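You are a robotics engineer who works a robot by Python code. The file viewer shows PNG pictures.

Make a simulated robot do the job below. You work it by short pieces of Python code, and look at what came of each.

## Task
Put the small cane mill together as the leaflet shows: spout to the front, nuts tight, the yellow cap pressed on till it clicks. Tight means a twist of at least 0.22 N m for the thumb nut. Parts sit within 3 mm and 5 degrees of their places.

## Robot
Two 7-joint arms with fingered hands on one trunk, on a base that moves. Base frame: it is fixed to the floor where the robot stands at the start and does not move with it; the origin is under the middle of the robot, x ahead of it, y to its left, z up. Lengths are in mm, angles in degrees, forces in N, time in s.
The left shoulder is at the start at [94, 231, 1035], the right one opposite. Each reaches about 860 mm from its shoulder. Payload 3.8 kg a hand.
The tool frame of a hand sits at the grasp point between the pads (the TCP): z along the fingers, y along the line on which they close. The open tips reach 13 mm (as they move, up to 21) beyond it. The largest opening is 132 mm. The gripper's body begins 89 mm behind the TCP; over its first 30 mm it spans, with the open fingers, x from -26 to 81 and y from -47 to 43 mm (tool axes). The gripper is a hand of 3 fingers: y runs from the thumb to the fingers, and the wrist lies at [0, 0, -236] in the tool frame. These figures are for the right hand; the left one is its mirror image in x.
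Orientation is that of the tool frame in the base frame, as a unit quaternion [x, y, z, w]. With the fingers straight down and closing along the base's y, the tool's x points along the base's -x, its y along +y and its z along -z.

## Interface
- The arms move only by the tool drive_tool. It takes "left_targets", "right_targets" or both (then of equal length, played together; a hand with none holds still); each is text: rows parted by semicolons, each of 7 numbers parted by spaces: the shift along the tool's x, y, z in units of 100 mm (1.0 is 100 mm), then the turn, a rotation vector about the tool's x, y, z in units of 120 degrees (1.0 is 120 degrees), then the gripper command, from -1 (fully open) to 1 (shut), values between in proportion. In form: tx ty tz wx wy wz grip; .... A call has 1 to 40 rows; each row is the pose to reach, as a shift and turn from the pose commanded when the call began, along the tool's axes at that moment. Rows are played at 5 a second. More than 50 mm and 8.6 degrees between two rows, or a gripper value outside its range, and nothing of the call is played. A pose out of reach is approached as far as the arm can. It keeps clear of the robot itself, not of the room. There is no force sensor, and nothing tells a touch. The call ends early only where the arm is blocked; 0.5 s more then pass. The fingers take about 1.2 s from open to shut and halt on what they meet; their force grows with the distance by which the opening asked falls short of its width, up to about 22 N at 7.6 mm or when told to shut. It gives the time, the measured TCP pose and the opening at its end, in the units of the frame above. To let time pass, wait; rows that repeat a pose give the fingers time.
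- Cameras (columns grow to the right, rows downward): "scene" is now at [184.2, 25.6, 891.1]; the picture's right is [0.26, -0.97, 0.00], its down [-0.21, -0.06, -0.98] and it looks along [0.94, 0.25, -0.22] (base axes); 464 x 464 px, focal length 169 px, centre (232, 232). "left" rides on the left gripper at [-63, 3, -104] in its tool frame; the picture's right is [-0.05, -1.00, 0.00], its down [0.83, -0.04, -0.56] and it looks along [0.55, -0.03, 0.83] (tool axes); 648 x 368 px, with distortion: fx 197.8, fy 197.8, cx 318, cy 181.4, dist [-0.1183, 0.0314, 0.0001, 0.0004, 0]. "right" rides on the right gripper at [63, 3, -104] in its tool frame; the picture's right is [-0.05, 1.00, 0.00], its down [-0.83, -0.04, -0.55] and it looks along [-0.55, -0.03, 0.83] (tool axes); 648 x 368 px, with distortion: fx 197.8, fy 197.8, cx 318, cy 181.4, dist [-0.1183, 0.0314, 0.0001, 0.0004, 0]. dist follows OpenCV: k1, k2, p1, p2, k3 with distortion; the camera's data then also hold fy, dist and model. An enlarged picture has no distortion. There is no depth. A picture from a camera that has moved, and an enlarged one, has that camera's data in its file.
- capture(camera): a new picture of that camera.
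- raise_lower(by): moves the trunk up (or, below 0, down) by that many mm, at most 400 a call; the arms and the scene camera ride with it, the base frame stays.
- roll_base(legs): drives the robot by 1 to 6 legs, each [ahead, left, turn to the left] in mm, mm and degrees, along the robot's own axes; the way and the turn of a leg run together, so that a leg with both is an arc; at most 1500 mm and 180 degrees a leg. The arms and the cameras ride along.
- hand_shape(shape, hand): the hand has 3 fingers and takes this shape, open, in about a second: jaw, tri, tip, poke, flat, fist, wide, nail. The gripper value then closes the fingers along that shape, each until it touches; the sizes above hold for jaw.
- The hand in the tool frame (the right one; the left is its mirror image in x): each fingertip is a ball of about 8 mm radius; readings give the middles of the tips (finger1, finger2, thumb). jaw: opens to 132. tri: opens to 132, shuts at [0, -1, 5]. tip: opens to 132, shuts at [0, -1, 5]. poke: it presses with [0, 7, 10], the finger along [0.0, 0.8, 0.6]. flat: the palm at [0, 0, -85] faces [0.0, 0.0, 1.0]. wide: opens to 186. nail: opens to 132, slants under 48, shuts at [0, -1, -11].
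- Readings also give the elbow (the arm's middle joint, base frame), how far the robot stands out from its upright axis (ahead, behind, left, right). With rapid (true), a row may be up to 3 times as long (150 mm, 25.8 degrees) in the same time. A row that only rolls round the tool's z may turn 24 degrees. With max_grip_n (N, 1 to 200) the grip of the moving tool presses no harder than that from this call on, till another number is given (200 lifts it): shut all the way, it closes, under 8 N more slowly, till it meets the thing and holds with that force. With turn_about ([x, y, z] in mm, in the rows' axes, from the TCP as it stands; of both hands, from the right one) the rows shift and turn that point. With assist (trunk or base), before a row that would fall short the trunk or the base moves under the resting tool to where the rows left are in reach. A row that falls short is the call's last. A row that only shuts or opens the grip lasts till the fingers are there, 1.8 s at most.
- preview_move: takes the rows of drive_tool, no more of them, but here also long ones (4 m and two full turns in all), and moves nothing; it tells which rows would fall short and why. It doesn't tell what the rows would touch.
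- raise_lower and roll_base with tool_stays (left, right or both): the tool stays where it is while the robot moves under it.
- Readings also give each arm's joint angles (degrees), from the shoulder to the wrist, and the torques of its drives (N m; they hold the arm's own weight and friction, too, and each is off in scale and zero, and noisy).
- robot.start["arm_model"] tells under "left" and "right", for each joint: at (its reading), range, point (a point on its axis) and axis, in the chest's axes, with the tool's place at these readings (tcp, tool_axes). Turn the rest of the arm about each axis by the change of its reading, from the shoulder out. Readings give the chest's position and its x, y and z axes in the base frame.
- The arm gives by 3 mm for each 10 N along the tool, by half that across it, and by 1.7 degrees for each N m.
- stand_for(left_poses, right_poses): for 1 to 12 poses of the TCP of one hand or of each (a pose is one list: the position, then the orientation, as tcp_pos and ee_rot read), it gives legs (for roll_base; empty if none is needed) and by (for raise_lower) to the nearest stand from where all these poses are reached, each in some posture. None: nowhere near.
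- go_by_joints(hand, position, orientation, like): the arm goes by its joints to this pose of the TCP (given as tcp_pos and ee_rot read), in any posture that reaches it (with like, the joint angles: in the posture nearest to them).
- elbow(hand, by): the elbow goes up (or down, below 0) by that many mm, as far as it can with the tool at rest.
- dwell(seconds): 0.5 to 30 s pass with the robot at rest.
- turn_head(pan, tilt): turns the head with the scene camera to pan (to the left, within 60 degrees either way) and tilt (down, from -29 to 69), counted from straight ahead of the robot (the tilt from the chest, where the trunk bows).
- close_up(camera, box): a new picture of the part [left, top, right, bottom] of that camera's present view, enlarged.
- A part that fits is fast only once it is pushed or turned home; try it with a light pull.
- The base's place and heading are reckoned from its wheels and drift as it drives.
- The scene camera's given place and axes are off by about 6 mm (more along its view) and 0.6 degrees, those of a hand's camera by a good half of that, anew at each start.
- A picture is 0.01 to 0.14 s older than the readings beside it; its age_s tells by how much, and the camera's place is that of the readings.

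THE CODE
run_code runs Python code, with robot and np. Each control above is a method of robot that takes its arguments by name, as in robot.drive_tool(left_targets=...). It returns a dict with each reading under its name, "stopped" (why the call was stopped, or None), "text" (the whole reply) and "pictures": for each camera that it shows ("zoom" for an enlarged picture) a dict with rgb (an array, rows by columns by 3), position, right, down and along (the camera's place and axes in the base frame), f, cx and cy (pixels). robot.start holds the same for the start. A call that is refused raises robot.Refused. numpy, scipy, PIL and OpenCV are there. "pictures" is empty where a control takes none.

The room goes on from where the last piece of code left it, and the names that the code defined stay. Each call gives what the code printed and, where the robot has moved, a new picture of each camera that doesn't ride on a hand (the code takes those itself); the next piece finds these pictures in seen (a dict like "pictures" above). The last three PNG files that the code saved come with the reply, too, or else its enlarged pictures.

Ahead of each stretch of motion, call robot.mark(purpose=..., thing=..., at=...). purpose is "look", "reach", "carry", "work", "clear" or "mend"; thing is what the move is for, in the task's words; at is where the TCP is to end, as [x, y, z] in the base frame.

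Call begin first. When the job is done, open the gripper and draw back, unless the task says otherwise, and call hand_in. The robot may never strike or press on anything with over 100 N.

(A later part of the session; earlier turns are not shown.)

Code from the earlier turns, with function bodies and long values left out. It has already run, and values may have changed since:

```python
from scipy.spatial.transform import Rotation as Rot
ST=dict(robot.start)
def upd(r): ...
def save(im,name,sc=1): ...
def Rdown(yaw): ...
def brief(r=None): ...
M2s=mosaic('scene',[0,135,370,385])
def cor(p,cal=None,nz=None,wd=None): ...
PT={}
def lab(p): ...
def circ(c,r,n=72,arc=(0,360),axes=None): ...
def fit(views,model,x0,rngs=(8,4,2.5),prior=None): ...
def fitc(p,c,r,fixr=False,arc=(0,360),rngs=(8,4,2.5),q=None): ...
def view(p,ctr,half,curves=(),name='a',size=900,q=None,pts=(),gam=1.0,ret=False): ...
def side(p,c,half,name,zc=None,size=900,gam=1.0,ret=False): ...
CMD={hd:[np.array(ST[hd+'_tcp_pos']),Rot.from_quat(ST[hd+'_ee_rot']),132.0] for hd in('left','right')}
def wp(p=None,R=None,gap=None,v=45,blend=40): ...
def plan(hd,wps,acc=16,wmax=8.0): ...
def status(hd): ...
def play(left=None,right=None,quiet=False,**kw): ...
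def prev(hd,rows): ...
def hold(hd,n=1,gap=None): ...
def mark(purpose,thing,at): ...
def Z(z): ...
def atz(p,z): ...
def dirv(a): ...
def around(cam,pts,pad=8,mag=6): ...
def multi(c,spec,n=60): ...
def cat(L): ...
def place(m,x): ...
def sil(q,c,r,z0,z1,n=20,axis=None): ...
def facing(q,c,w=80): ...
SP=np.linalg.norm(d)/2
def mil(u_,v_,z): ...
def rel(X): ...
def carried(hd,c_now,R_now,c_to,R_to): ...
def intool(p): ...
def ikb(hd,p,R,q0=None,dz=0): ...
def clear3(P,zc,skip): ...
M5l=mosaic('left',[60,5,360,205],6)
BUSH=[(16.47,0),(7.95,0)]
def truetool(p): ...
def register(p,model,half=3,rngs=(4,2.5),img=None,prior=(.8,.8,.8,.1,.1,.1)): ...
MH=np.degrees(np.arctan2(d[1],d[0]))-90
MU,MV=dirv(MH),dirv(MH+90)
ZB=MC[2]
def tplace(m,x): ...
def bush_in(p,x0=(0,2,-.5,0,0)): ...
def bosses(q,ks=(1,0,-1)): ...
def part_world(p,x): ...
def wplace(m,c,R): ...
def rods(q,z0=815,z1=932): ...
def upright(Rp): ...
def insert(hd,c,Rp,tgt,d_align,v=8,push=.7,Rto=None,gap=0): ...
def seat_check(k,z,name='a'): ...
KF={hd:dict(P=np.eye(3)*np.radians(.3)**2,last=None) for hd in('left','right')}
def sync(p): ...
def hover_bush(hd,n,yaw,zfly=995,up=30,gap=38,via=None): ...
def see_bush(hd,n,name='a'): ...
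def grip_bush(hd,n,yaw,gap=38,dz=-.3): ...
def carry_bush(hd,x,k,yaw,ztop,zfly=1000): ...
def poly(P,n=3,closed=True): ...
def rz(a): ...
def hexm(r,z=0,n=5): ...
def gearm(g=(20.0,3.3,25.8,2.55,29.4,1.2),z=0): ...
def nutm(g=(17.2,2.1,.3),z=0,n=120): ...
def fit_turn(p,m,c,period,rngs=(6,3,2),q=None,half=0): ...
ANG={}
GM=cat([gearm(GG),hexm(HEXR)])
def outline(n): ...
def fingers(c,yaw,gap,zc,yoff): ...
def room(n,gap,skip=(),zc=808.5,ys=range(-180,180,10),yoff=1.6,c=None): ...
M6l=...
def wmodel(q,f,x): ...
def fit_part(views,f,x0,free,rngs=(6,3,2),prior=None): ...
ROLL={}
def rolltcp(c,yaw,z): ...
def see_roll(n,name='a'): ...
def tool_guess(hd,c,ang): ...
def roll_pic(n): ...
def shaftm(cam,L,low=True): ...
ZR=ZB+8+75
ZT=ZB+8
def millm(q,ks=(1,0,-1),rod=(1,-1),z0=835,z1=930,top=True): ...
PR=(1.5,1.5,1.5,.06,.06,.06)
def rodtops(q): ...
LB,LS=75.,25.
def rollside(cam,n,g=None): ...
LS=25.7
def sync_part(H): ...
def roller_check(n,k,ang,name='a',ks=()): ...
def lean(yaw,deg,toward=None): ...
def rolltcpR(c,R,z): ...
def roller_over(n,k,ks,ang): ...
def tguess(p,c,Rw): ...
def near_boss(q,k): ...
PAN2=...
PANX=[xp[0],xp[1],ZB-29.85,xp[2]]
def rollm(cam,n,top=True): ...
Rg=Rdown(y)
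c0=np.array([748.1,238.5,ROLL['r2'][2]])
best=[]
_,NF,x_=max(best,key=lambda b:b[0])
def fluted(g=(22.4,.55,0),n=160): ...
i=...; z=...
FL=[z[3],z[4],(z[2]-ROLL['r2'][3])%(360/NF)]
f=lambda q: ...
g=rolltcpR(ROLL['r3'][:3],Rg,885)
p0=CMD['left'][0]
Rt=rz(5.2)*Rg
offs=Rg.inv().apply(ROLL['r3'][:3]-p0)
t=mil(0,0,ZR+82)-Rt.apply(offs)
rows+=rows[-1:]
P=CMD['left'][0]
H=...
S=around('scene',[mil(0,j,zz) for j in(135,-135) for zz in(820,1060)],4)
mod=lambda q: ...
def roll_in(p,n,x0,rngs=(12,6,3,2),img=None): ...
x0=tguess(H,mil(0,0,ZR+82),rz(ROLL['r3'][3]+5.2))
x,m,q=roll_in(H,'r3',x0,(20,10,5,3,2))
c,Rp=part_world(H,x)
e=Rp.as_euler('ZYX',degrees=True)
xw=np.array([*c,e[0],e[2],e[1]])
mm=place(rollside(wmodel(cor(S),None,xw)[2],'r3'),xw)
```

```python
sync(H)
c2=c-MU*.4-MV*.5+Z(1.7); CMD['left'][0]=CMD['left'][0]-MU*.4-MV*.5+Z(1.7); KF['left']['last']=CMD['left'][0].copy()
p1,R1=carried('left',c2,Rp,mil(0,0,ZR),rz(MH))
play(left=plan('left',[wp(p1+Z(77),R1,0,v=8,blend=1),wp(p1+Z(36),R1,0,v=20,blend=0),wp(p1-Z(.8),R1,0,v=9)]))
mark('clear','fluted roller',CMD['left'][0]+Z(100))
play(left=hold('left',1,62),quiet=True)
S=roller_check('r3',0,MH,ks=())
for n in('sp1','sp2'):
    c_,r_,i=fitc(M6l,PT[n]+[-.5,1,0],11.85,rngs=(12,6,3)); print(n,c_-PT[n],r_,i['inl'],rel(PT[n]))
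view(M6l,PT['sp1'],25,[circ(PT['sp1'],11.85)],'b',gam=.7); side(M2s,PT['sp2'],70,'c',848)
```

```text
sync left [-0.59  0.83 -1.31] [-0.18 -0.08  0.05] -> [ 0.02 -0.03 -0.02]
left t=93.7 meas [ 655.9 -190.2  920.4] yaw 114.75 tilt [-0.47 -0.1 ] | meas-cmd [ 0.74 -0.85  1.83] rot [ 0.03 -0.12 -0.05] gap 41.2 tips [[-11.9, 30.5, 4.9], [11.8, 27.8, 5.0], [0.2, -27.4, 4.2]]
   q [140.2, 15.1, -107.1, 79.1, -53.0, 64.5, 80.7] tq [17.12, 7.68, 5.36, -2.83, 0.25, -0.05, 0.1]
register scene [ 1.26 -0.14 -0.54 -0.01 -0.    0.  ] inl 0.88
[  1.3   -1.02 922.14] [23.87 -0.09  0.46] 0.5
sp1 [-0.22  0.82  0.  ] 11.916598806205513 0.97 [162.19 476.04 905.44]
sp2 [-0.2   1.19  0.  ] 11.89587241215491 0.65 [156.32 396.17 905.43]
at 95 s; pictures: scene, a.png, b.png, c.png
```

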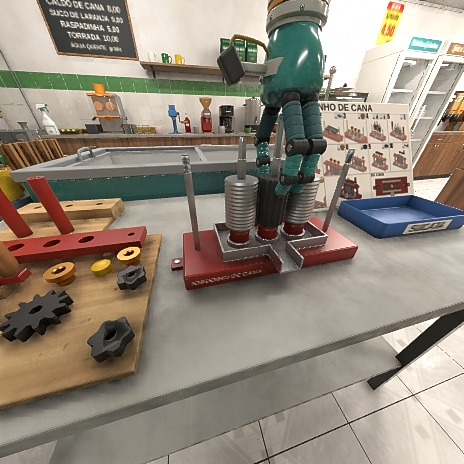

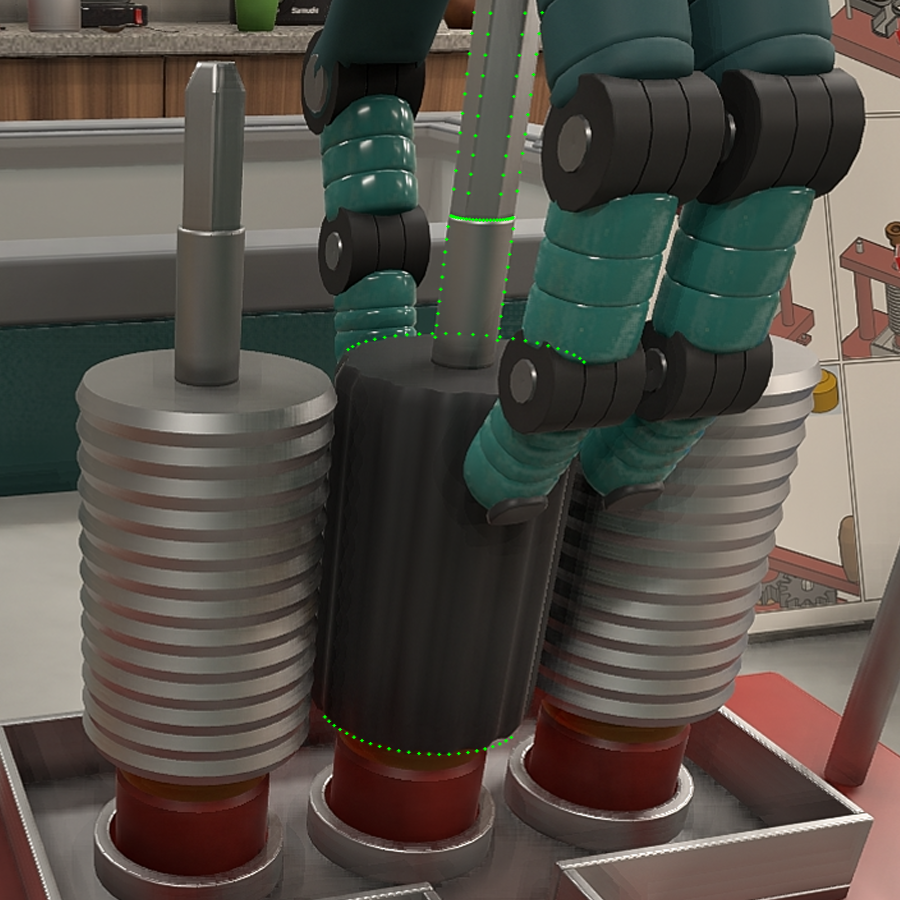

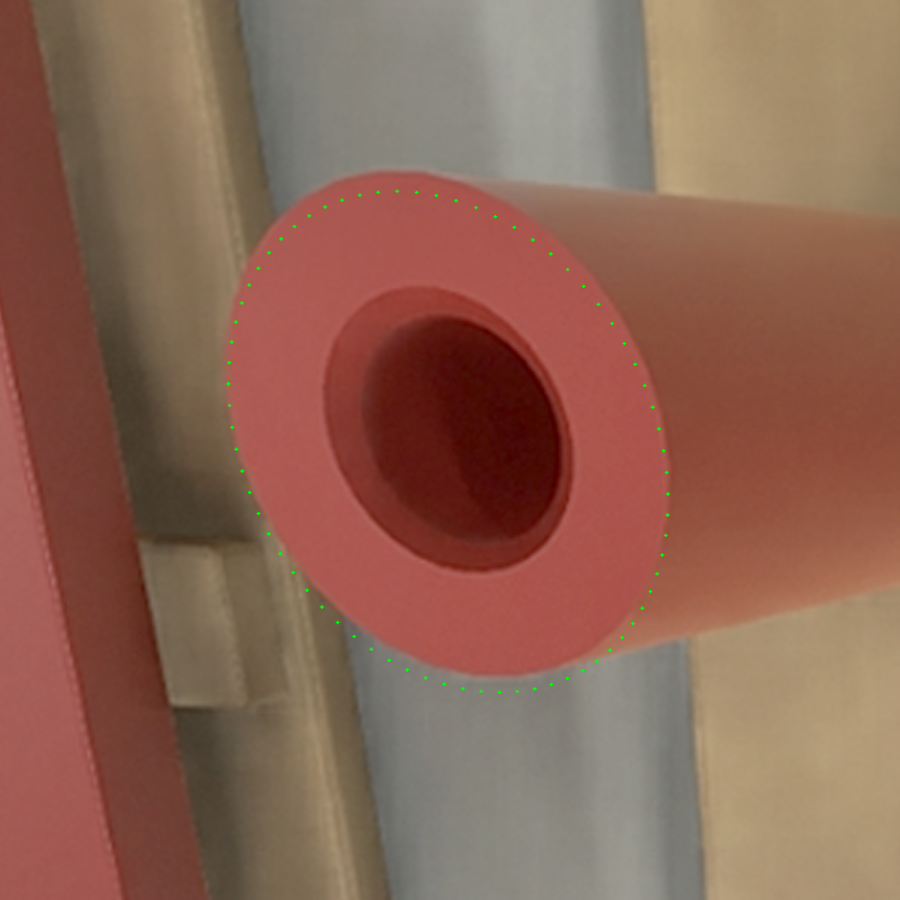

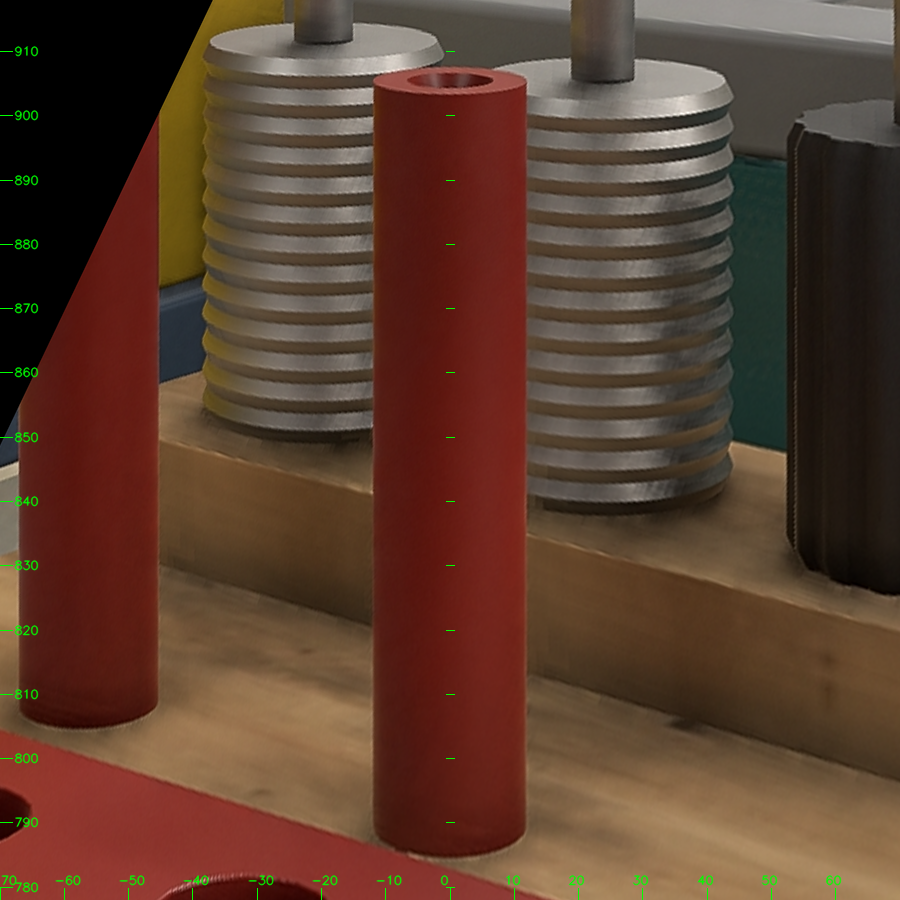

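```python
prev('left',plan('left',[wp(mil(0,0,1065),MH+90,30),wp(mil(0,-124,1065),MH+90,30,blend=0),wp(mil(0,-124,905),MH+90,30)]))
CPn,CAn=np.array(ST['chest position']),np.array(ST['chest axes']).T; print(rel(CPn),ST['trunk travel left (down, up)'])
for du,dv in((0,0),(-20,-60),(-35,-70),(-45,-55)):
    s=MU*du+MV*dv; print('step',du,dv)
    for nm,p_,yw in(('rodR hi',mil(0,-124,1065),90),('sp1',atz(PT['sp1'],885),90),('sp1 hi',atz(PT['sp1'],1000),90),('bA',atz(PT['bA'],812),10),('bA hi',atz(PT['bA'],950),10),('n1',atz(PT['n1'],805),90),('g2',atz(PT['g2'],802),90)):
        print('   ',nm,*ikb('left',p_-s,Rdown(MH+yw),[100,60,-90,100,-80,70,40]))
```

```text
12 rows: every row is in reach
left fingertips at the last pose, as now bent (base frame): [[661.0, -307.0, 900.0], [670.0, -329.0, 900.0], [738.0, -289.0, 902.0]]
[-393.85  138.27 1122.  ] [-421.0, 60.0]
step 0 0
    rodR hi [145. -14. -81.  16. -63. 101.  62.] 5.8 [-161.  124. 1231.]
    sp1 [104.  70. -86.  77. -79.  80.  28.] 0.0 [-111.  589. 1169.]
    sp1 hi [118.  72. -91.  74. -73.  90.  26.] 0.0 [-118.  580. 1226.]
    bA [  79.   89.  -76.  144. -105.   73.   -3.] 6.3 [-208.  666. 1142.]
    bA hi [100.  98. -66. 144. -74.  84.  -9.] 21.0 [-241.  668. 1212.]
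    n1 [ 102.   50.  -91.  135. -104.   76.  109.] 0.0 [ -52.  502. 1122.]
    g2 [  84.   84.  -79.  133. -102.   72.   70.] 0.0 [-183.  653. 1137.]
step -20 -60
    rodR hi [142.   5. -85.  46. -60.  94.  71.] 0.0 [-101.  207. 1265.]
    sp1 [102.  70. -86.  65. -78.  81.  16.] 0.0 [-109.  589. 1162.]
    sp1 hi [117.  71. -92.  61. -73.  92.  13.] 0.0 [-114.  578. 1219.]
    bA [  72.   98.  -71.  138. -100.   68.  -19.] 0.0 [-255.  682. 1166.]
    bA hi [ 90. 108. -61. 139. -74.  82. -26.] 0.0 [-294.  680. 1220.]
    n1 [  96.   63.  -88.  137. -105.   76.   97.] 0.0 [ -91.  569. 1123.]
    g2 [ 79.  91. -76. 127. -97.  69.  56.] 0.0 [-220.  671. 1151.]
step -35 -70
    rodR hi [141.   6. -85.  45. -61.  95.  68.] 0.0 [ -97.  211. 1263.]
    sp1 [103.  67. -87.  57. -77.  82.  11.] 0.0 [ -98.  576. 1158.]
    sp1 hi [117.  68. -92.  53. -73.  92.   9.] 0.0 [-101.  564. 1215.]
    bA [ 73.  98. -72. 135. -98.  67. -22.] 0.0 [-253.  682. 1167.]
    bA hi [ 91. 107. -64. 136. -75.  82. -29.] 0.0 [-290.  680. 1218.]
    n1 [  96.   65.  -88.  135. -103.   75.   93.] 0.0 [ -98.  578. 1126.]
    g2 [ 80.  91. -76. 123. -96.  68.  53.] 0.0 [-217.  669. 1151.]
step -45 -55
    rodR hi [141.  -1. -85.  31. -61.  98.  62.] 0.0 [-114.  179. 1248.]
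    sp1 [103.  64. -87.  55. -77.  82.  12.] 0.0 [ -88.  563. 1156.]
    sp1 hi [117.  65. -92.  50. -72.  93.   9.] 0.0 [ -90.  550. 1214.]
    bA [ 77.  95. -74. 134. -99.  69. -20.] 0.0 [-236.  676. 1159.]
    bA hi [ 96. 103. -67. 135. -76.  83. -25.] 0.0 [-269.  676. 1214.]
    n1 [  98.   62.  -88.  132. -102.   74.   93.] 0.0 [ -86.  563. 1127.]
    g2 [ 82.  88. -78. 122. -96.  69.  55.] 0.0 [-201.  662. 1146.]
at 95 s; pictures: scene
```

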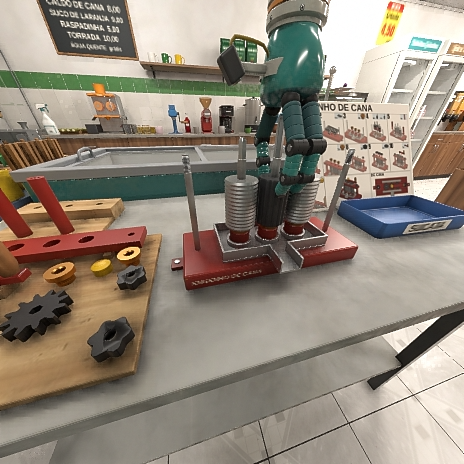

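```python
s=-MU*30-MV*70; p0=CMD['left'][0]; y=MH+90
for n,d in(('sp1',[-.2,.8,0]),('sp2',[-.2,1.0,0])): PT[n]=PT[n]+np.array(d)*.5
rows=plan('left',[wp(p0+Z(70),CMD['left'][1],62,v=35,blend=15),wp(atz(p0,1030),None,62,blend=20),wp(mil(120,300,1020),None,None,blend=80),wp(atz(PT['sp2']-s,945),y,36)])
mark('reach','first red spacer',atz(PT['sp2'],885))
play(left=rows)
b0=np.array(ST['robot x, y, heading']); hd_=b0[2]
r=upd(robot.roll_base(legs=[[float(s@dirv(hd_)),float(s@dirv(hd_+90)),0.0]])); brief()
b1=np.array(ST['robot x, y, heading']); print(b1-b0)
for hd in CMD:
    dR=rz(b1[2]-b0[2]); CMD[hd][0]=np.r_[b1[:2],0]+dR.apply(CMD[hd][0]-np.r_[b0[:2],0]); CMD[hd][1]=dR*CMD[hd][1]; KF[hd]['last']=None; KF[hd]['P']=KF[hd]['P']+np.diag([1,1,9])*np.radians(.05)**2; status(hd)
S=around('scene',[mil(0,j,zz) for j in(135,-135) for zz in(810,1005)],6)
H=around('left',[PT[n]+[a,b,0] for n in('sp1','sp2','hL','h3','crank','g2') for a in(-15,15) for b in(-15,15)],4,4)
save(S['rgb'],'a'); save(H['rgb'],'b')
```

```text
left t=98.9 meas [650.9 314.6 944.7] yaw 112.02 tilt [ 0.25 -0.03] | meas-cmd [ 1.15  0.73 -0.3 ] rot [-0.03 -0.25 -0.16] gap 37.6 tips [[-12.0, 26.1, 5.3], [12.1, 26.3, 5.0], [-0.3, -28.5, 4.3]]
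   q [122.5, 63.9, -112.1, 67.2, -61.6, 75.8, 20.3] tq [16.14, 2.29, 4.24, -1.66, -0.02, -0.14, 0.13]
t 100.5 stopped None | base [210.0, -293.6, 22.6] chest [233.4, -286.5, 1127.3] bow 18.6 travel [-424.0, 57.0]
  left [650.0, 237.8, 944.9] [0.83, -0.558, 0.002, -0.002] gap 37.6 q [122.6, 63.9, -112.1, 67.3, -61.6, 75.8, 20.4]
  right [712.4, -604.5, 1013.0] [0.324, 0.946, 0.0, 0.004] gap 40.6 q [94.7, 122.1, -70.2, 115.2, 110.9, -88.4, -12.3]
[ -3.8 -73.4   0. ]
left t=100.5 meas [650.  237.8 944.9] yaw 112.17 tilt [0.32 0.06] | meas-cmd [ 4.05 -2.67 -0.1 ] rot [ 0.06 -0.32 -0.01] gap 37.6 tips [[-12.0, 26.1, 5.3], [12.1, 26.3, 5.0], [-0.3, -28.5, 4.3]]
   q [122.6, 63.9, -112.1, 67.3, -61.6, 75.8, 20.4] tq [15.6, 2.08, 4.46, -1.7, 0.09, -0.11, 0.11]
right t=100.5 meas [ 712.4 -604.5 1013. ] yaw -37.81 tilt [ 0.43 -0.15] | meas-cmd [-0.64 -1.19  3.  ] rot [-0.15 -0.43  0.01] gap 40.6 tips [[12.4, 27.5, 5.3], [-11.3, 26.9, 5.1], [0.1, -27.8, 4.5]]
   q [94.7, 122.1, -70.2, 115.2, 110.9, -88.4, -12.3] tq [4.82, 3.76, 3.54, -1.97, 0.07, 0.05, -0.17]
at 100 s; pictures: scene, a.png, b.png
```

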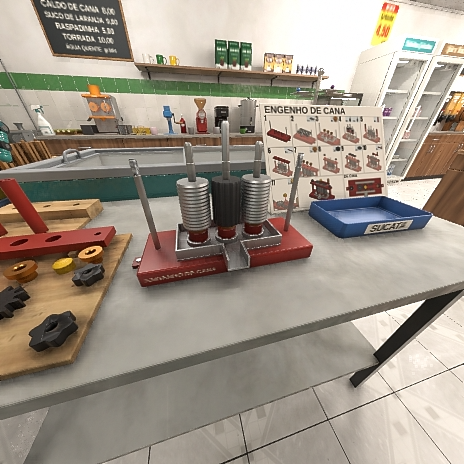

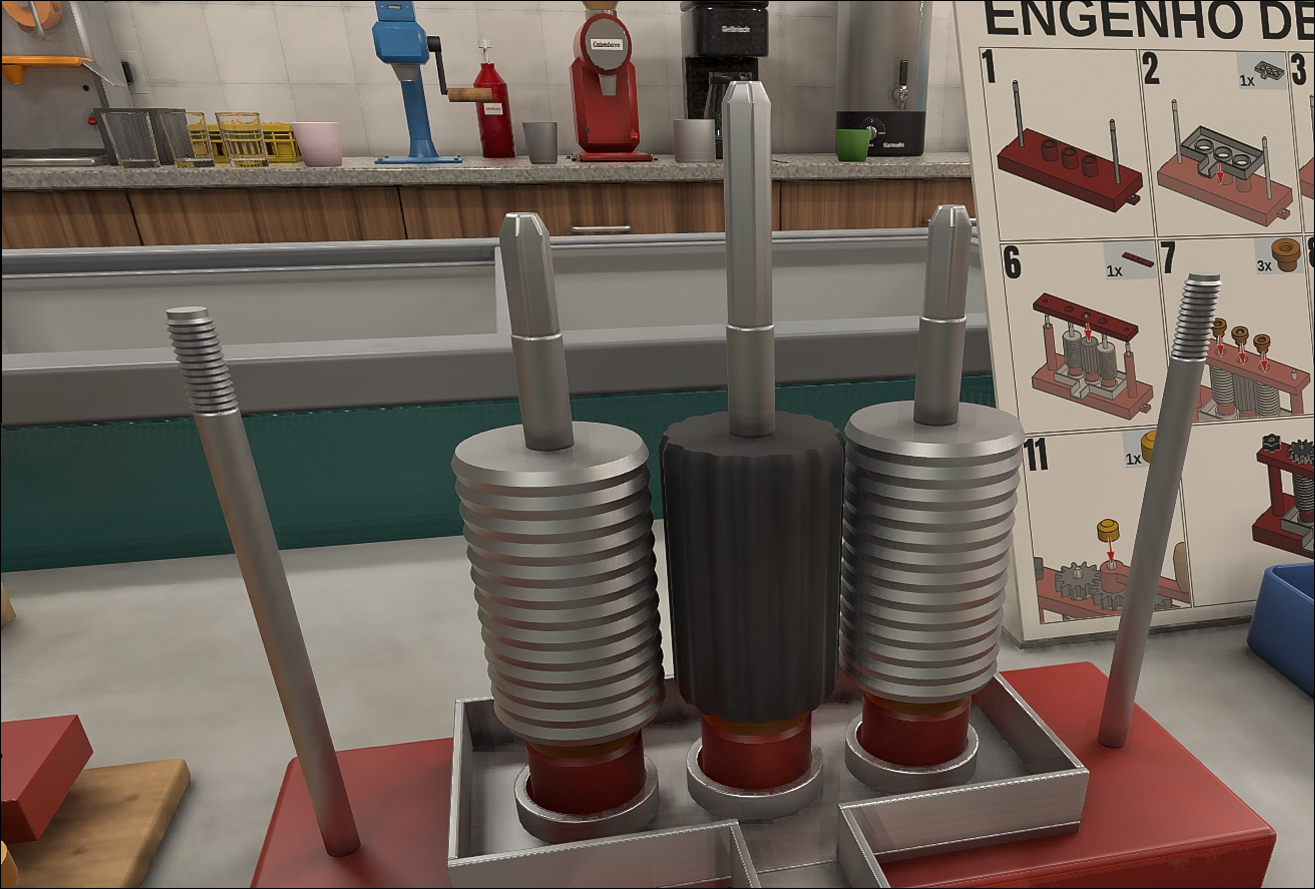

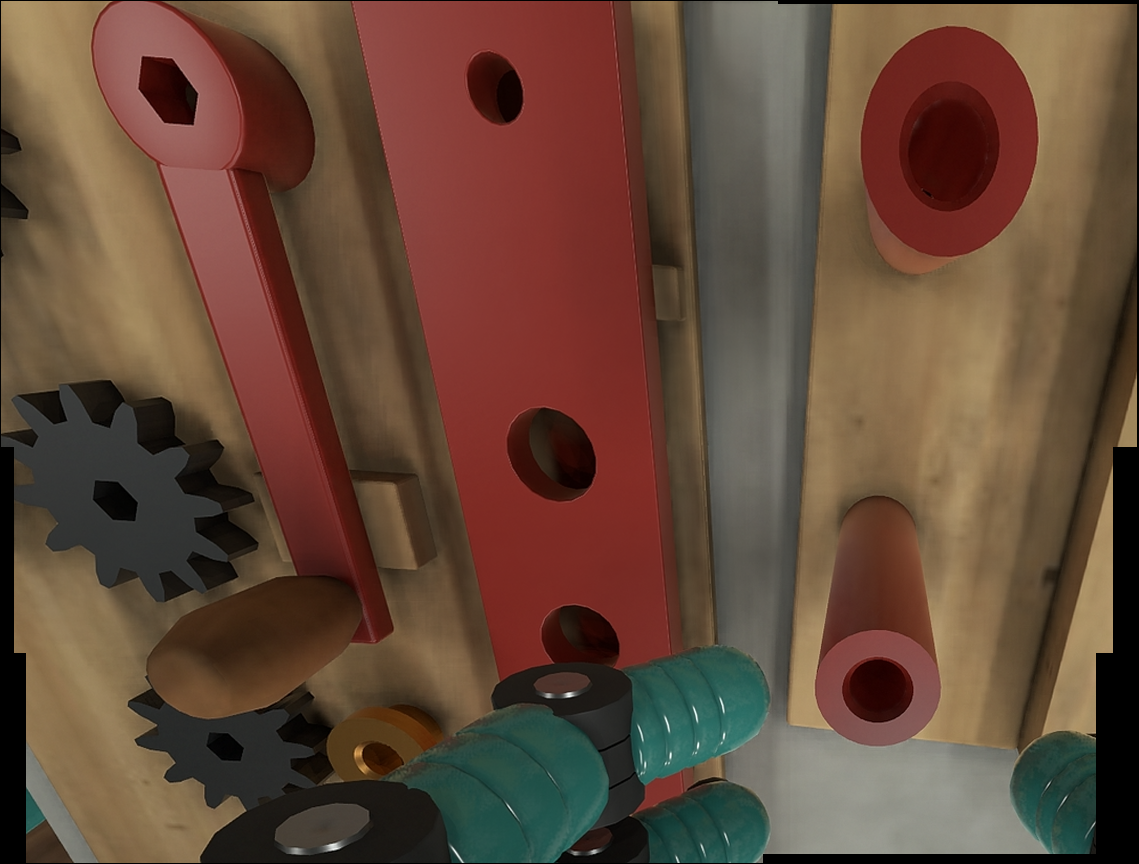

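```python
SPC=[(11.9,0),(6.8,0)]
def frame_s(q): return cat([rods(q,820,930),rodtops(q)]+[multi(mil(0,k*124.4,ZB-29.85),[(4.8,0,facing(q,mil(0,k*124.4,0),70))],14) for k in(1,-1)]+[multi(mil(0,j*SP,ZB),[(16.84,-1.95,facing(q,mil(0,j*SP,0),60)),(16.47,0,facing(q,mil(0,j*SP,0),60))],14) for j in(1,0,-1)]+[sil(q,mil(0,j*SP,0),16.84,826,836,6) for j in(1,0,-1)])
register(S,frame_s,half=6,rngs=(6,3,2),prior=(4,4,1.5,.08,.08,.3)); view(S,mil(0,0,880),150,[frame_s(cor(S))],'a',1100)
boardm=lambda q:cat([multi(PT['sp1'],SPC),multi(PT['sp2'],SPC),multi(PT['hL'],[(5.7,0)]),multi(PT['h1'],[(11.4,0)]),multi(PT['h2'],[(11.4,0)]),place(GM,[*PT['g2'],ANG['g2']])])
register(H,boardm,half=6,rngs=(10,6,3,2),prior=(4,4,1.5,.15,.15,.3)); view(H,PT['h1'],130,[boardm(cor(H))],'b',1100)
```

```text
register scene [ 0.83  1.55  0.28 -0.07  0.2   0.1 ] inl 0.68
register left [-2.25  0.   -0.25 -0.13 -0.16 -0.08] inl 0.68
at 100 s; pictures: a.png, b.png
```

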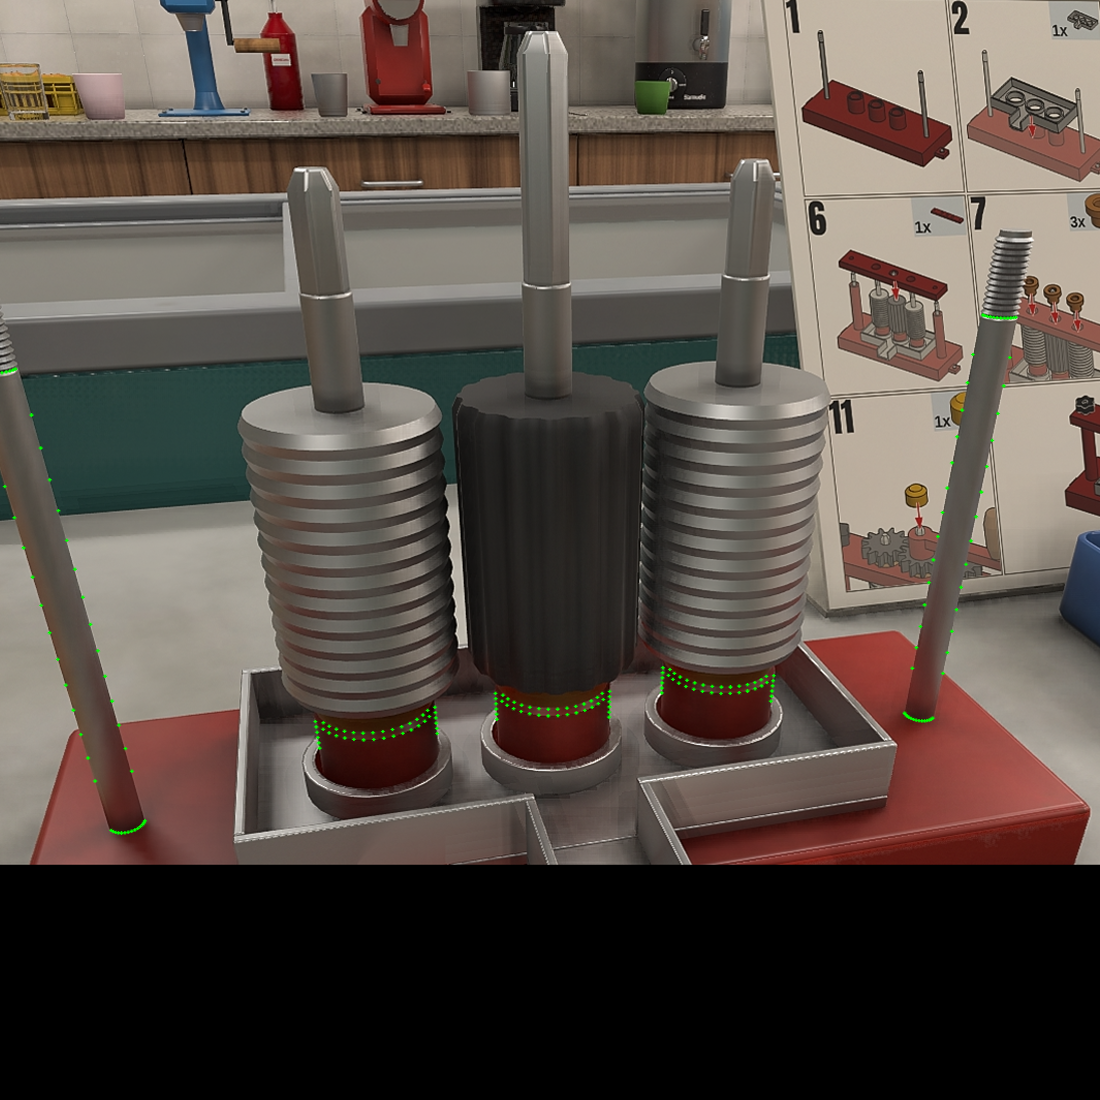

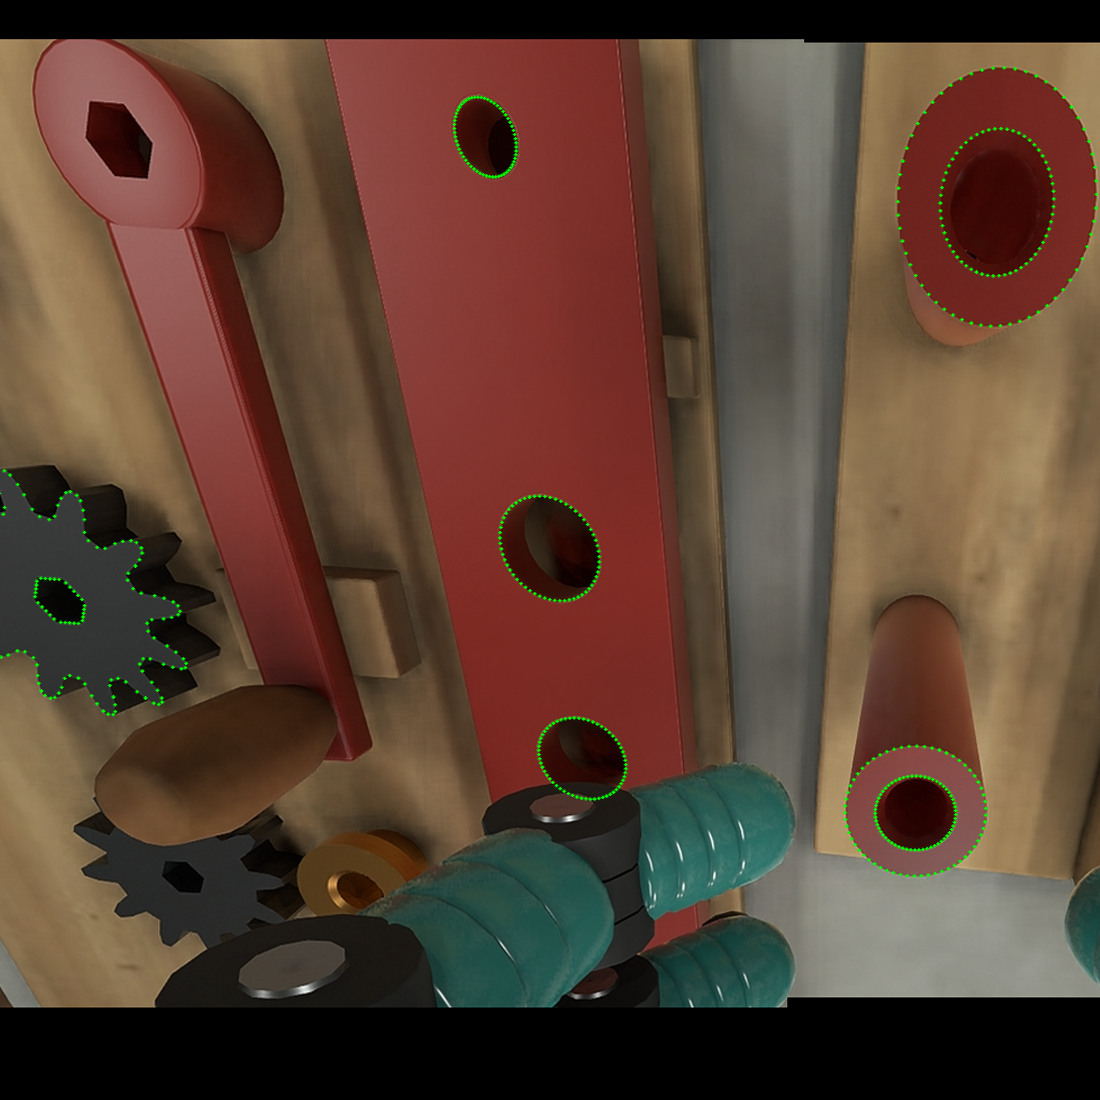

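```python
sync(H)
LSP=116.4; ZP=ZB-29.85+LSP; ZROD=955.7; RV=124.4
def spacer_pick(n,y):
    g=atz(PT[n]-Rdown(y).apply([0,2.0,0]),885)
    play(left=plan('left',[wp(g+Z(32),y,34,v=20,blend=6),wp(g,y,34,v=16)]),quiet=True)
    play(left=hold('left',1,0)); return Rdown(y).inv().apply(PT[n]-CMD['left'][0])
offs=spacer_pick('sp2',y)
assert 12<ST['left_finger_gap']<21
p0=CMD['left'][0]; t=mil(0,-RV,ZROD+9+LSP)-Rdown(y).apply(offs)
rows=plan('left',[wp(p0+Z(40),y,0,v=25,blend=10),wp(mil(135,300,1070),y,0,blend=70),wp(mil(65,-45,1072),y,0,blend=50),wp(t,y,0,v=30)]); rows+=rows[-1:]
mark('carry','first red spacer',atz(t,ZP-20)); prev('left',rows)
play(left=rows)
def spacer_in(p,x0,rngs=(16,8,4,2)):
    q=intool(p); x=np.array(x0,float)
    for rg in rngs:
        R=Rot.from_rotvec([x[3],x[4],0],degrees=True)*Rot.from_quat([0,1,0,0]); cq={'position':R.inv().apply(q['position']-x[:3])}; o=np.zeros(3)
        m=cat([multi(o,SPC,50),sil(cq,o,11.9,-LSP+2,-40,25),multi(o,[(11.9,-LSP,facing(cq,o,75))],30)])
        x,i=fit([(q,lab(p))],lambda x,i:tplace(m,x),x,(rg,),prior=[2,2,2,2,2])
    print('spacer in tool',x,i['inl'],i['med']); return x,tplace(m,x),q
def spacer_pics(k):
    P=CMD['left'][0]
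    H=around('left',[P+[a,b,z] for a in(-15,15) for b in(-15,15) for z in(22,-100)]+[mil(a,k*RV+b,810) for a in(-40,40) for b in(-20,95)],4,6)
    S=around('scene',[mil(0,j,zz) for j in(140,-140) for zz in(810,1050)],4)
    register(S,frame_s,half=3,prior=PR); return H,S
H,S=spacer_pics(-1)
x,m,q=spacer_in(H,[*offs,0,0]); view(H,x[:3]+[0,0,40],60,[m],'a',q=q); save(H['rgb'],'b',.8)
```

```text
sync left [ 2.86 -0.67 -0.36] [ 0.01 -0.42 -0.05] -> [-0.   -0.05 -0.01]
left t=103.3 meas [650.4 237.8 884.4] yaw 112.17 tilt [0.32 0.06] | meas-cmd [ 0.15 -0.68 -0.6 ] rot [ 0.06 -0.32 -0.01] gap 13.7 tips [[-11.7, 17.0, 5.5], [12.5, 16.0, 5.2], [-0.1, -13.1, 4.2]]
   q [116.6, 62.1, -112.1, 67.6, -63.1, 69.6, 21.2] tq [15.74, 3.54, 4.74, -1.88, 0.07, -0.19, 0.08]
20 rows: every row is in reach
left fingertips at the last pose, as now bent (base frame): [[683.0, -300.0, 1054.0], [693.0, -322.0, 1054.0], [715.0, -300.0, 1056.0]]
left t=107.9 meas [ 705.2 -305.7 1058.5] yaw 112.17 tilt [ 0.25 -0.03] | meas-cmd [ 3.08 -2.62 -2.17] rot [-0.03 -0.25 -0.01] gap 13.7 tips [[-11.9, 15.8, 6.3], [12.5, 16.0, 5.2], [-0.1, -13.1, 4.2]]
   q [144.3, 4.7, -97.4, 45.2, -48.5, 88.5, 65.7] tq [14.61, 8.77, 3.31, -2.87, 0.1, -0.16, 0.11]
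register scene [ 0.75  1.47 -0.1  -0.04  0.12  0.07] inl 0.71
spacer in tool [  0.49   4.1  -22.08   1.36  -1.04] 0.74 0.22
at 108 s; pictures: scene, a.png, b.png
```

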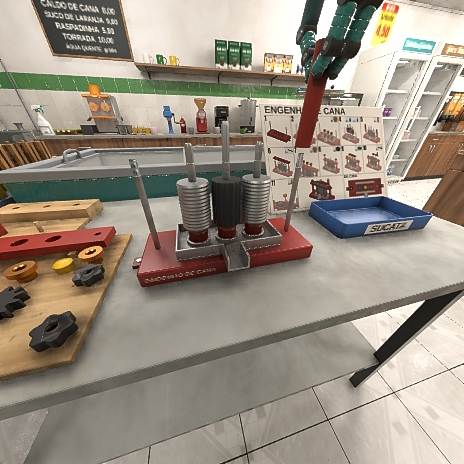

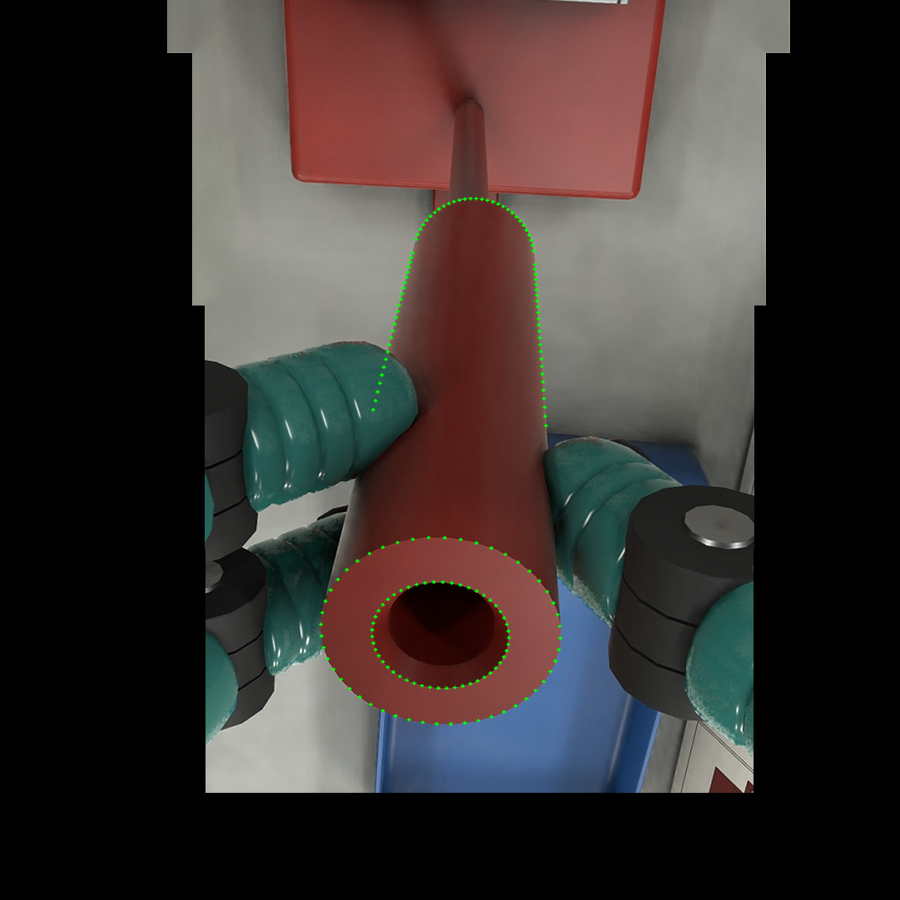

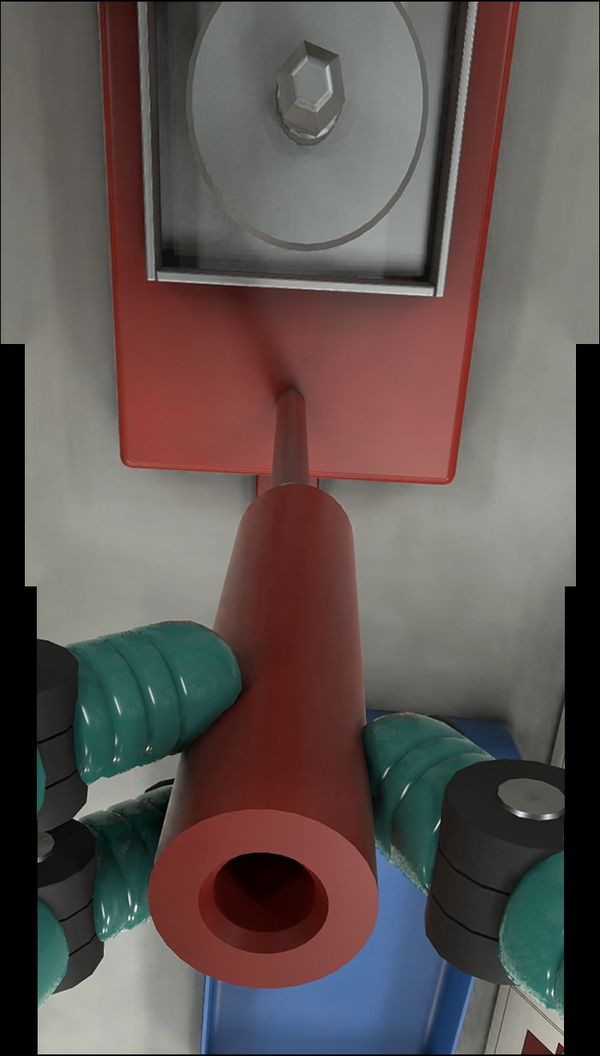

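```python
def rodm(q,k): c=mil(0,k*RV,ZB-29.85); return cat([sil(q,c,4.8,812,925,30),multi(c,[(4.8,0,facing(q,c,70))],14)])
def spacer_w(q,xw,top=True):
    cq={'position':wmodel(q,None,xw)[2]}; o=np.zeros(3)
    if q['cam']=='scene': return cat([sil(cq,o,11.9,-LSP+2,-45,30),multi(o,[(11.9,-LSP,facing(cq,o,80))],24)])
    return cat([multi(o,SPC,50),sil(cq,o,11.9,-LSP+2,-45,25),multi(o,[(11.9,-LSP,facing(cq,o,75))],30)])
def spacer_fit(H,S,x,k,mod):
    register(H,mod,half=4,prior=(2,2,1.2,.08,.08,.08))
    c,Rp=part_world(H,x); Rp=Rp*rz(-Rp.as_euler('ZYX',degrees=True)[0]); e=Rp.as_euler('ZYX',degrees=True); xw=np.array([*c,e[0],e[2],e[1]])
    print('hand only: top',rel(c),'bottom',rel(c+Rp.apply([0,0,-LSP])))
    qs=cor(S); m=place(spacer_w(qs,xw),xw); r_=np.array(qs['right']); 
    f=lambda z,i:(m[0]+r_*z[0]+Z(z[1])+r_*z[2]*((m[0][:,2:3]-(c[2]-LSP))/LSP),m[1])
    z,i=fit([(qs,lab(S))],f,[0,0,0],(14,7,3,2)); print('scene says: right, up, lean',z,i['inl'])
    dv=(r_@MV); cb=c+Rp.apply([0,0,-LSP])+MV*z[0]/dv+Z(z[1]); ct=c+MV*(z[0]+z[2])/dv+Z(z[1]); print('joint: top',rel(ct),'bottom',rel(cb))
    view(S,cb,45,[f(z,0),frame_s(qs)],'a'); view(H,mil(0,k*RV+20,900),70,[mod(cor(H))],'b')
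    return ct,cb,ct-c
mod=lambda q:cat([rodm(q,-1),multi(mil(0,-SP,ZR),[(23,0),(24,-2)],40)])
ct,cb,dd=spacer_fit(H,S,x,-1,mod)
```

```text
register left [-1.29  0.14 -1.06  0.02  0.11  0.01] inl 0.38
hand only: top [  -2.08 -127.39 1079.56] bottom [   1.24 -125.35  963.22]
scene says: right, up, lean [-0.78  0.87  0.54] 0.71
joint: top [  -2.08 -127.14 1080.42] bottom [   1.24 -124.54  964.09]
at 108 s; pictures: a.png, b.png
```

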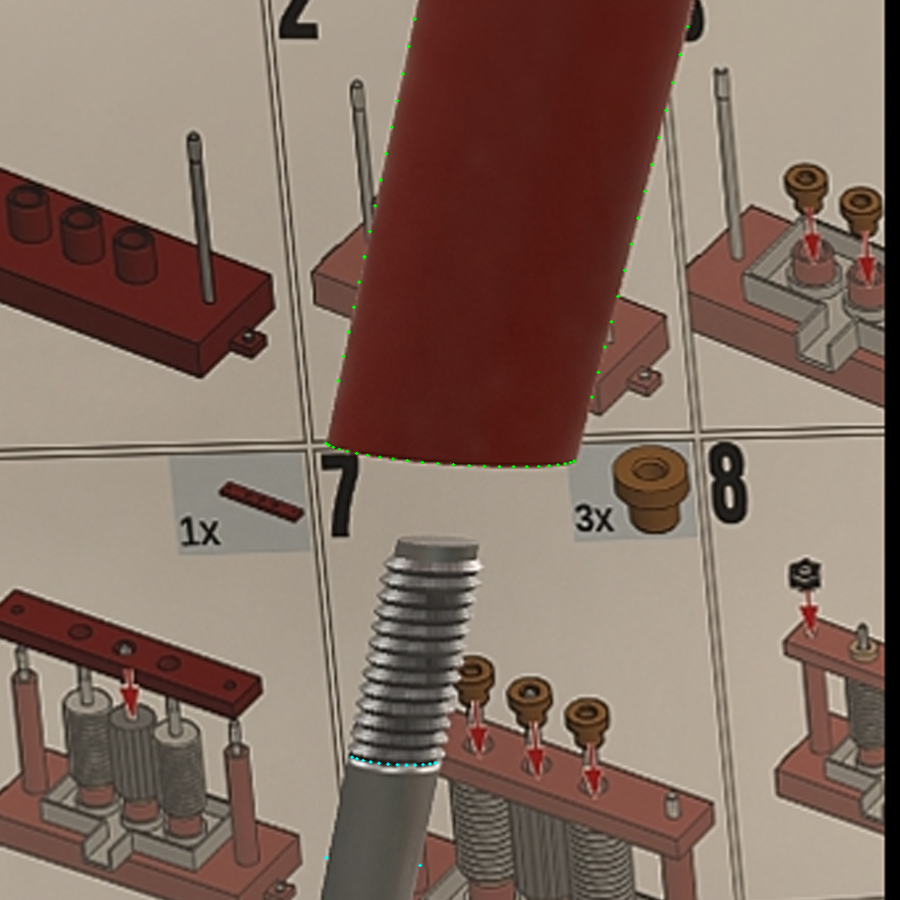

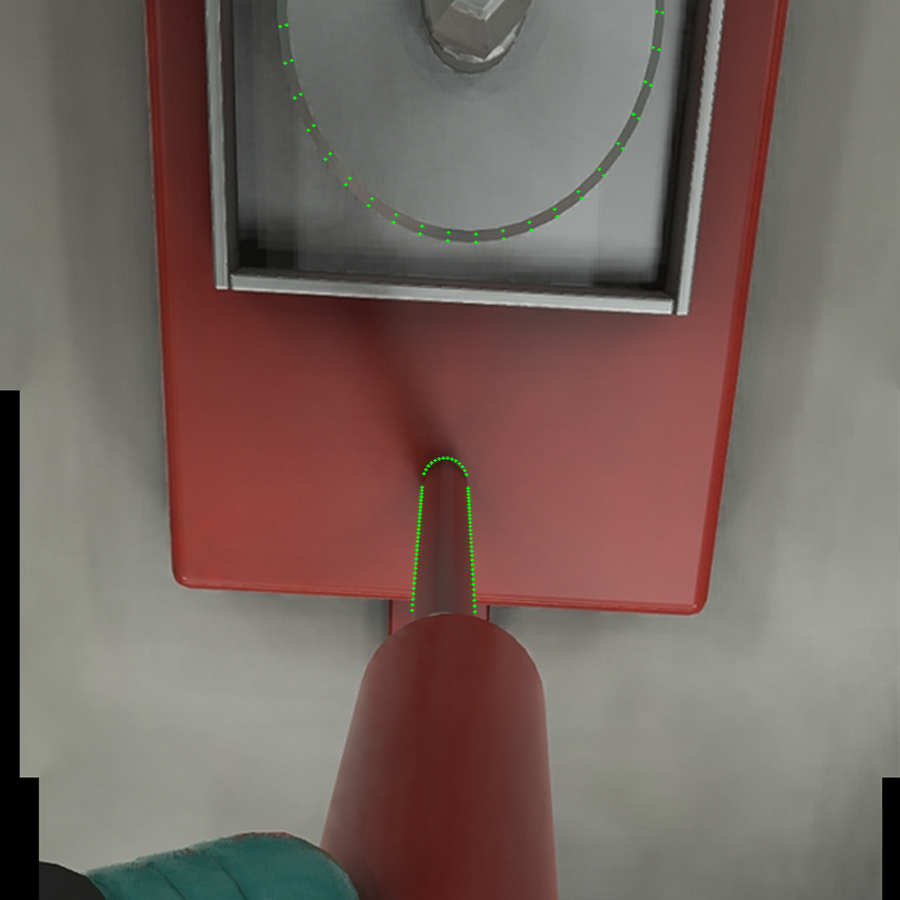

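```python
def axis_rot(ct,cb):
    z=(ct-cb)/np.linalg.norm(ct-cb); ax=np.cross([0,0,1.],z); return Rot.from_rotvec(ax/max(np.linalg.norm(ax),1e-9)*np.arccos(z[2]))
def spacer_down(H,ct,cb,dd,k,dv=0):
    sync(H); CMD['left'][0]=CMD['left'][0]+dd
    p1,R1=carried('left',cb,axis_rot(ct,cb),mil(0,k*RV+dv,ZROD),Rot.identity()); D=ZROD-(ZB-29.85)
    play(left=plan('left',[wp(p1+Z(4),R1,0,v=6,blend=1),wp(p1-Z(12),R1,0,v=8,blend=0),wp(p1-Z(D-20),R1,0,v=24,blend=0),wp(p1-Z(D+.5),R1,0,v=12)]))
    mark('clear','red spacer',CMD['left'][0]+Z(70))
    play(left=hold('left',1,36),quiet=True)
    S=around('scene',[mil(0,k*RV+j,zz) for j in(30,-30) for zz in(805,965)],4); S['nz']=np.array([.8,1.5,0,-.05,.15,.08]); c=mil(0,k*RV,ZP)
    view(S,mil(0,k*RV,880),90,[multi(c,[(11.9,0),(11.9,-LSP,facing(cor(S),c))])],'a')
spacer_down(H,ct,cb,dd,-1,-.15)
```

```text
sync left [ 1.07 -2.29 -3.18] [ 0.07 -0.26 -0.07] -> [0.15 0.03 0.05]
left t=110.6 meas [ 704.4 -303.3  904.3] yaw 112.19 tilt [-0.74 -1.71] | meas-cmd [ 0.76 -0.65  1.29] rot [-0.07 -0.32 -0.05] gap 14.6 tips [[-12.1, 16.7, 3.8], [12.5, 16.0, 5.2], [-0.1, -13.1, 4.2]]
   q [132.6, 3.2, -105.2, 55.8, -52.3, 70.4, 69.5] tq [14.53, 7.22, 2.76, -2.26, -0.07, 0.44, 0.06]
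at 112 s; pictures: scene, a.png
```

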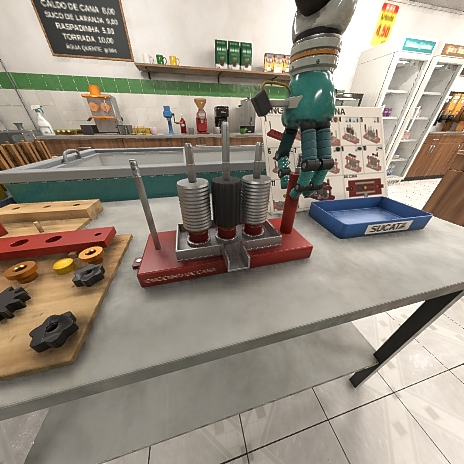

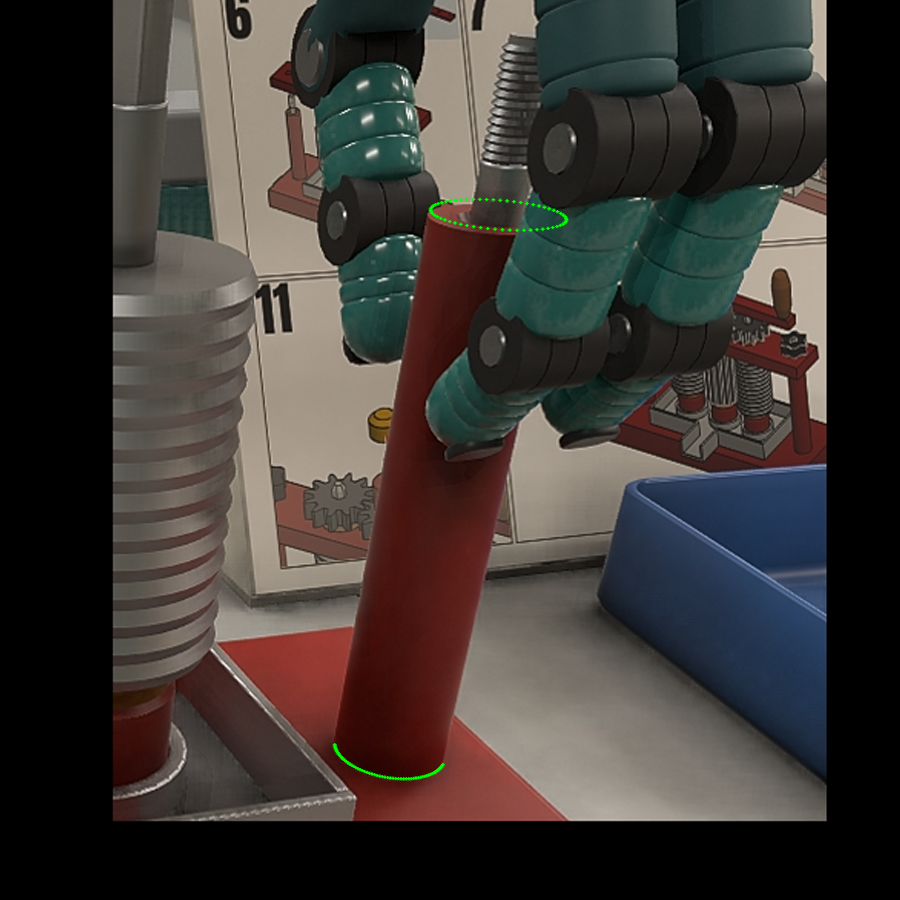

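```python
p0=CMD['left'][0]; g=atz(PT['sp1']-Rdown(y).apply([0,2.0,0]),930)
rows=plan('left',[wp(p0+Z(55),CMD['left'][1],36,v=35,blend=15),wp(atz(p0,1030),None,36,blend=35),wp(mil(110,300,1025),None,None,blend=80),wp(g+Z(45),y,34,blend=40),wp(g,y,34)])
mark('reach','second red spacer',atz(g,885))
play(left=rows+rows[-1:])
H=around('left',[PT['sp1']+[a,b,z] for a in(-18,18) for b in(-18,18) for z in(0,-116)],3,4)
mod=lambda q:cat([multi(PT['sp1'],SPC),sil(q,PT['sp1'],11.9,792,860,20)])
register(H,mod,half=6,prior=(2.5,2.5,1.5,.05,.05,.05)); sync(H); view(H,PT['sp1']-Z(30),50,[mod(cor(H))],'a')
```

```text
left t=117.2 meas [627.9 314.5 928.6] yaw 111.92 tilt [ 0.44 -0.16] | meas-cmd [ 2.37 -0.05 -1.4 ] rot [-0.16 -0.44 -0.26] gap 33.4 tips [[-12.0, 25.0, 4.6], [12.3, 26.0, 5.1], [0.7, -26.6, 4.3]]
   q [117.6, 66.4, -111.6, 57.0, -60.5, 77.0, 7.7] tq [15.9, 2.45, 4.32, -2.23, 0.1, 0.0, 0.02]
register left [-1.77  1.01 -0.79  0.01  0.06 -0.  ] inl 0.76
sync left [-0.22  1.12 -1.59] [-0.23 -0.35 -0.23] -> [-0.05 -0.05  0.  ]
at 117 s; pictures: scene, a.png
```

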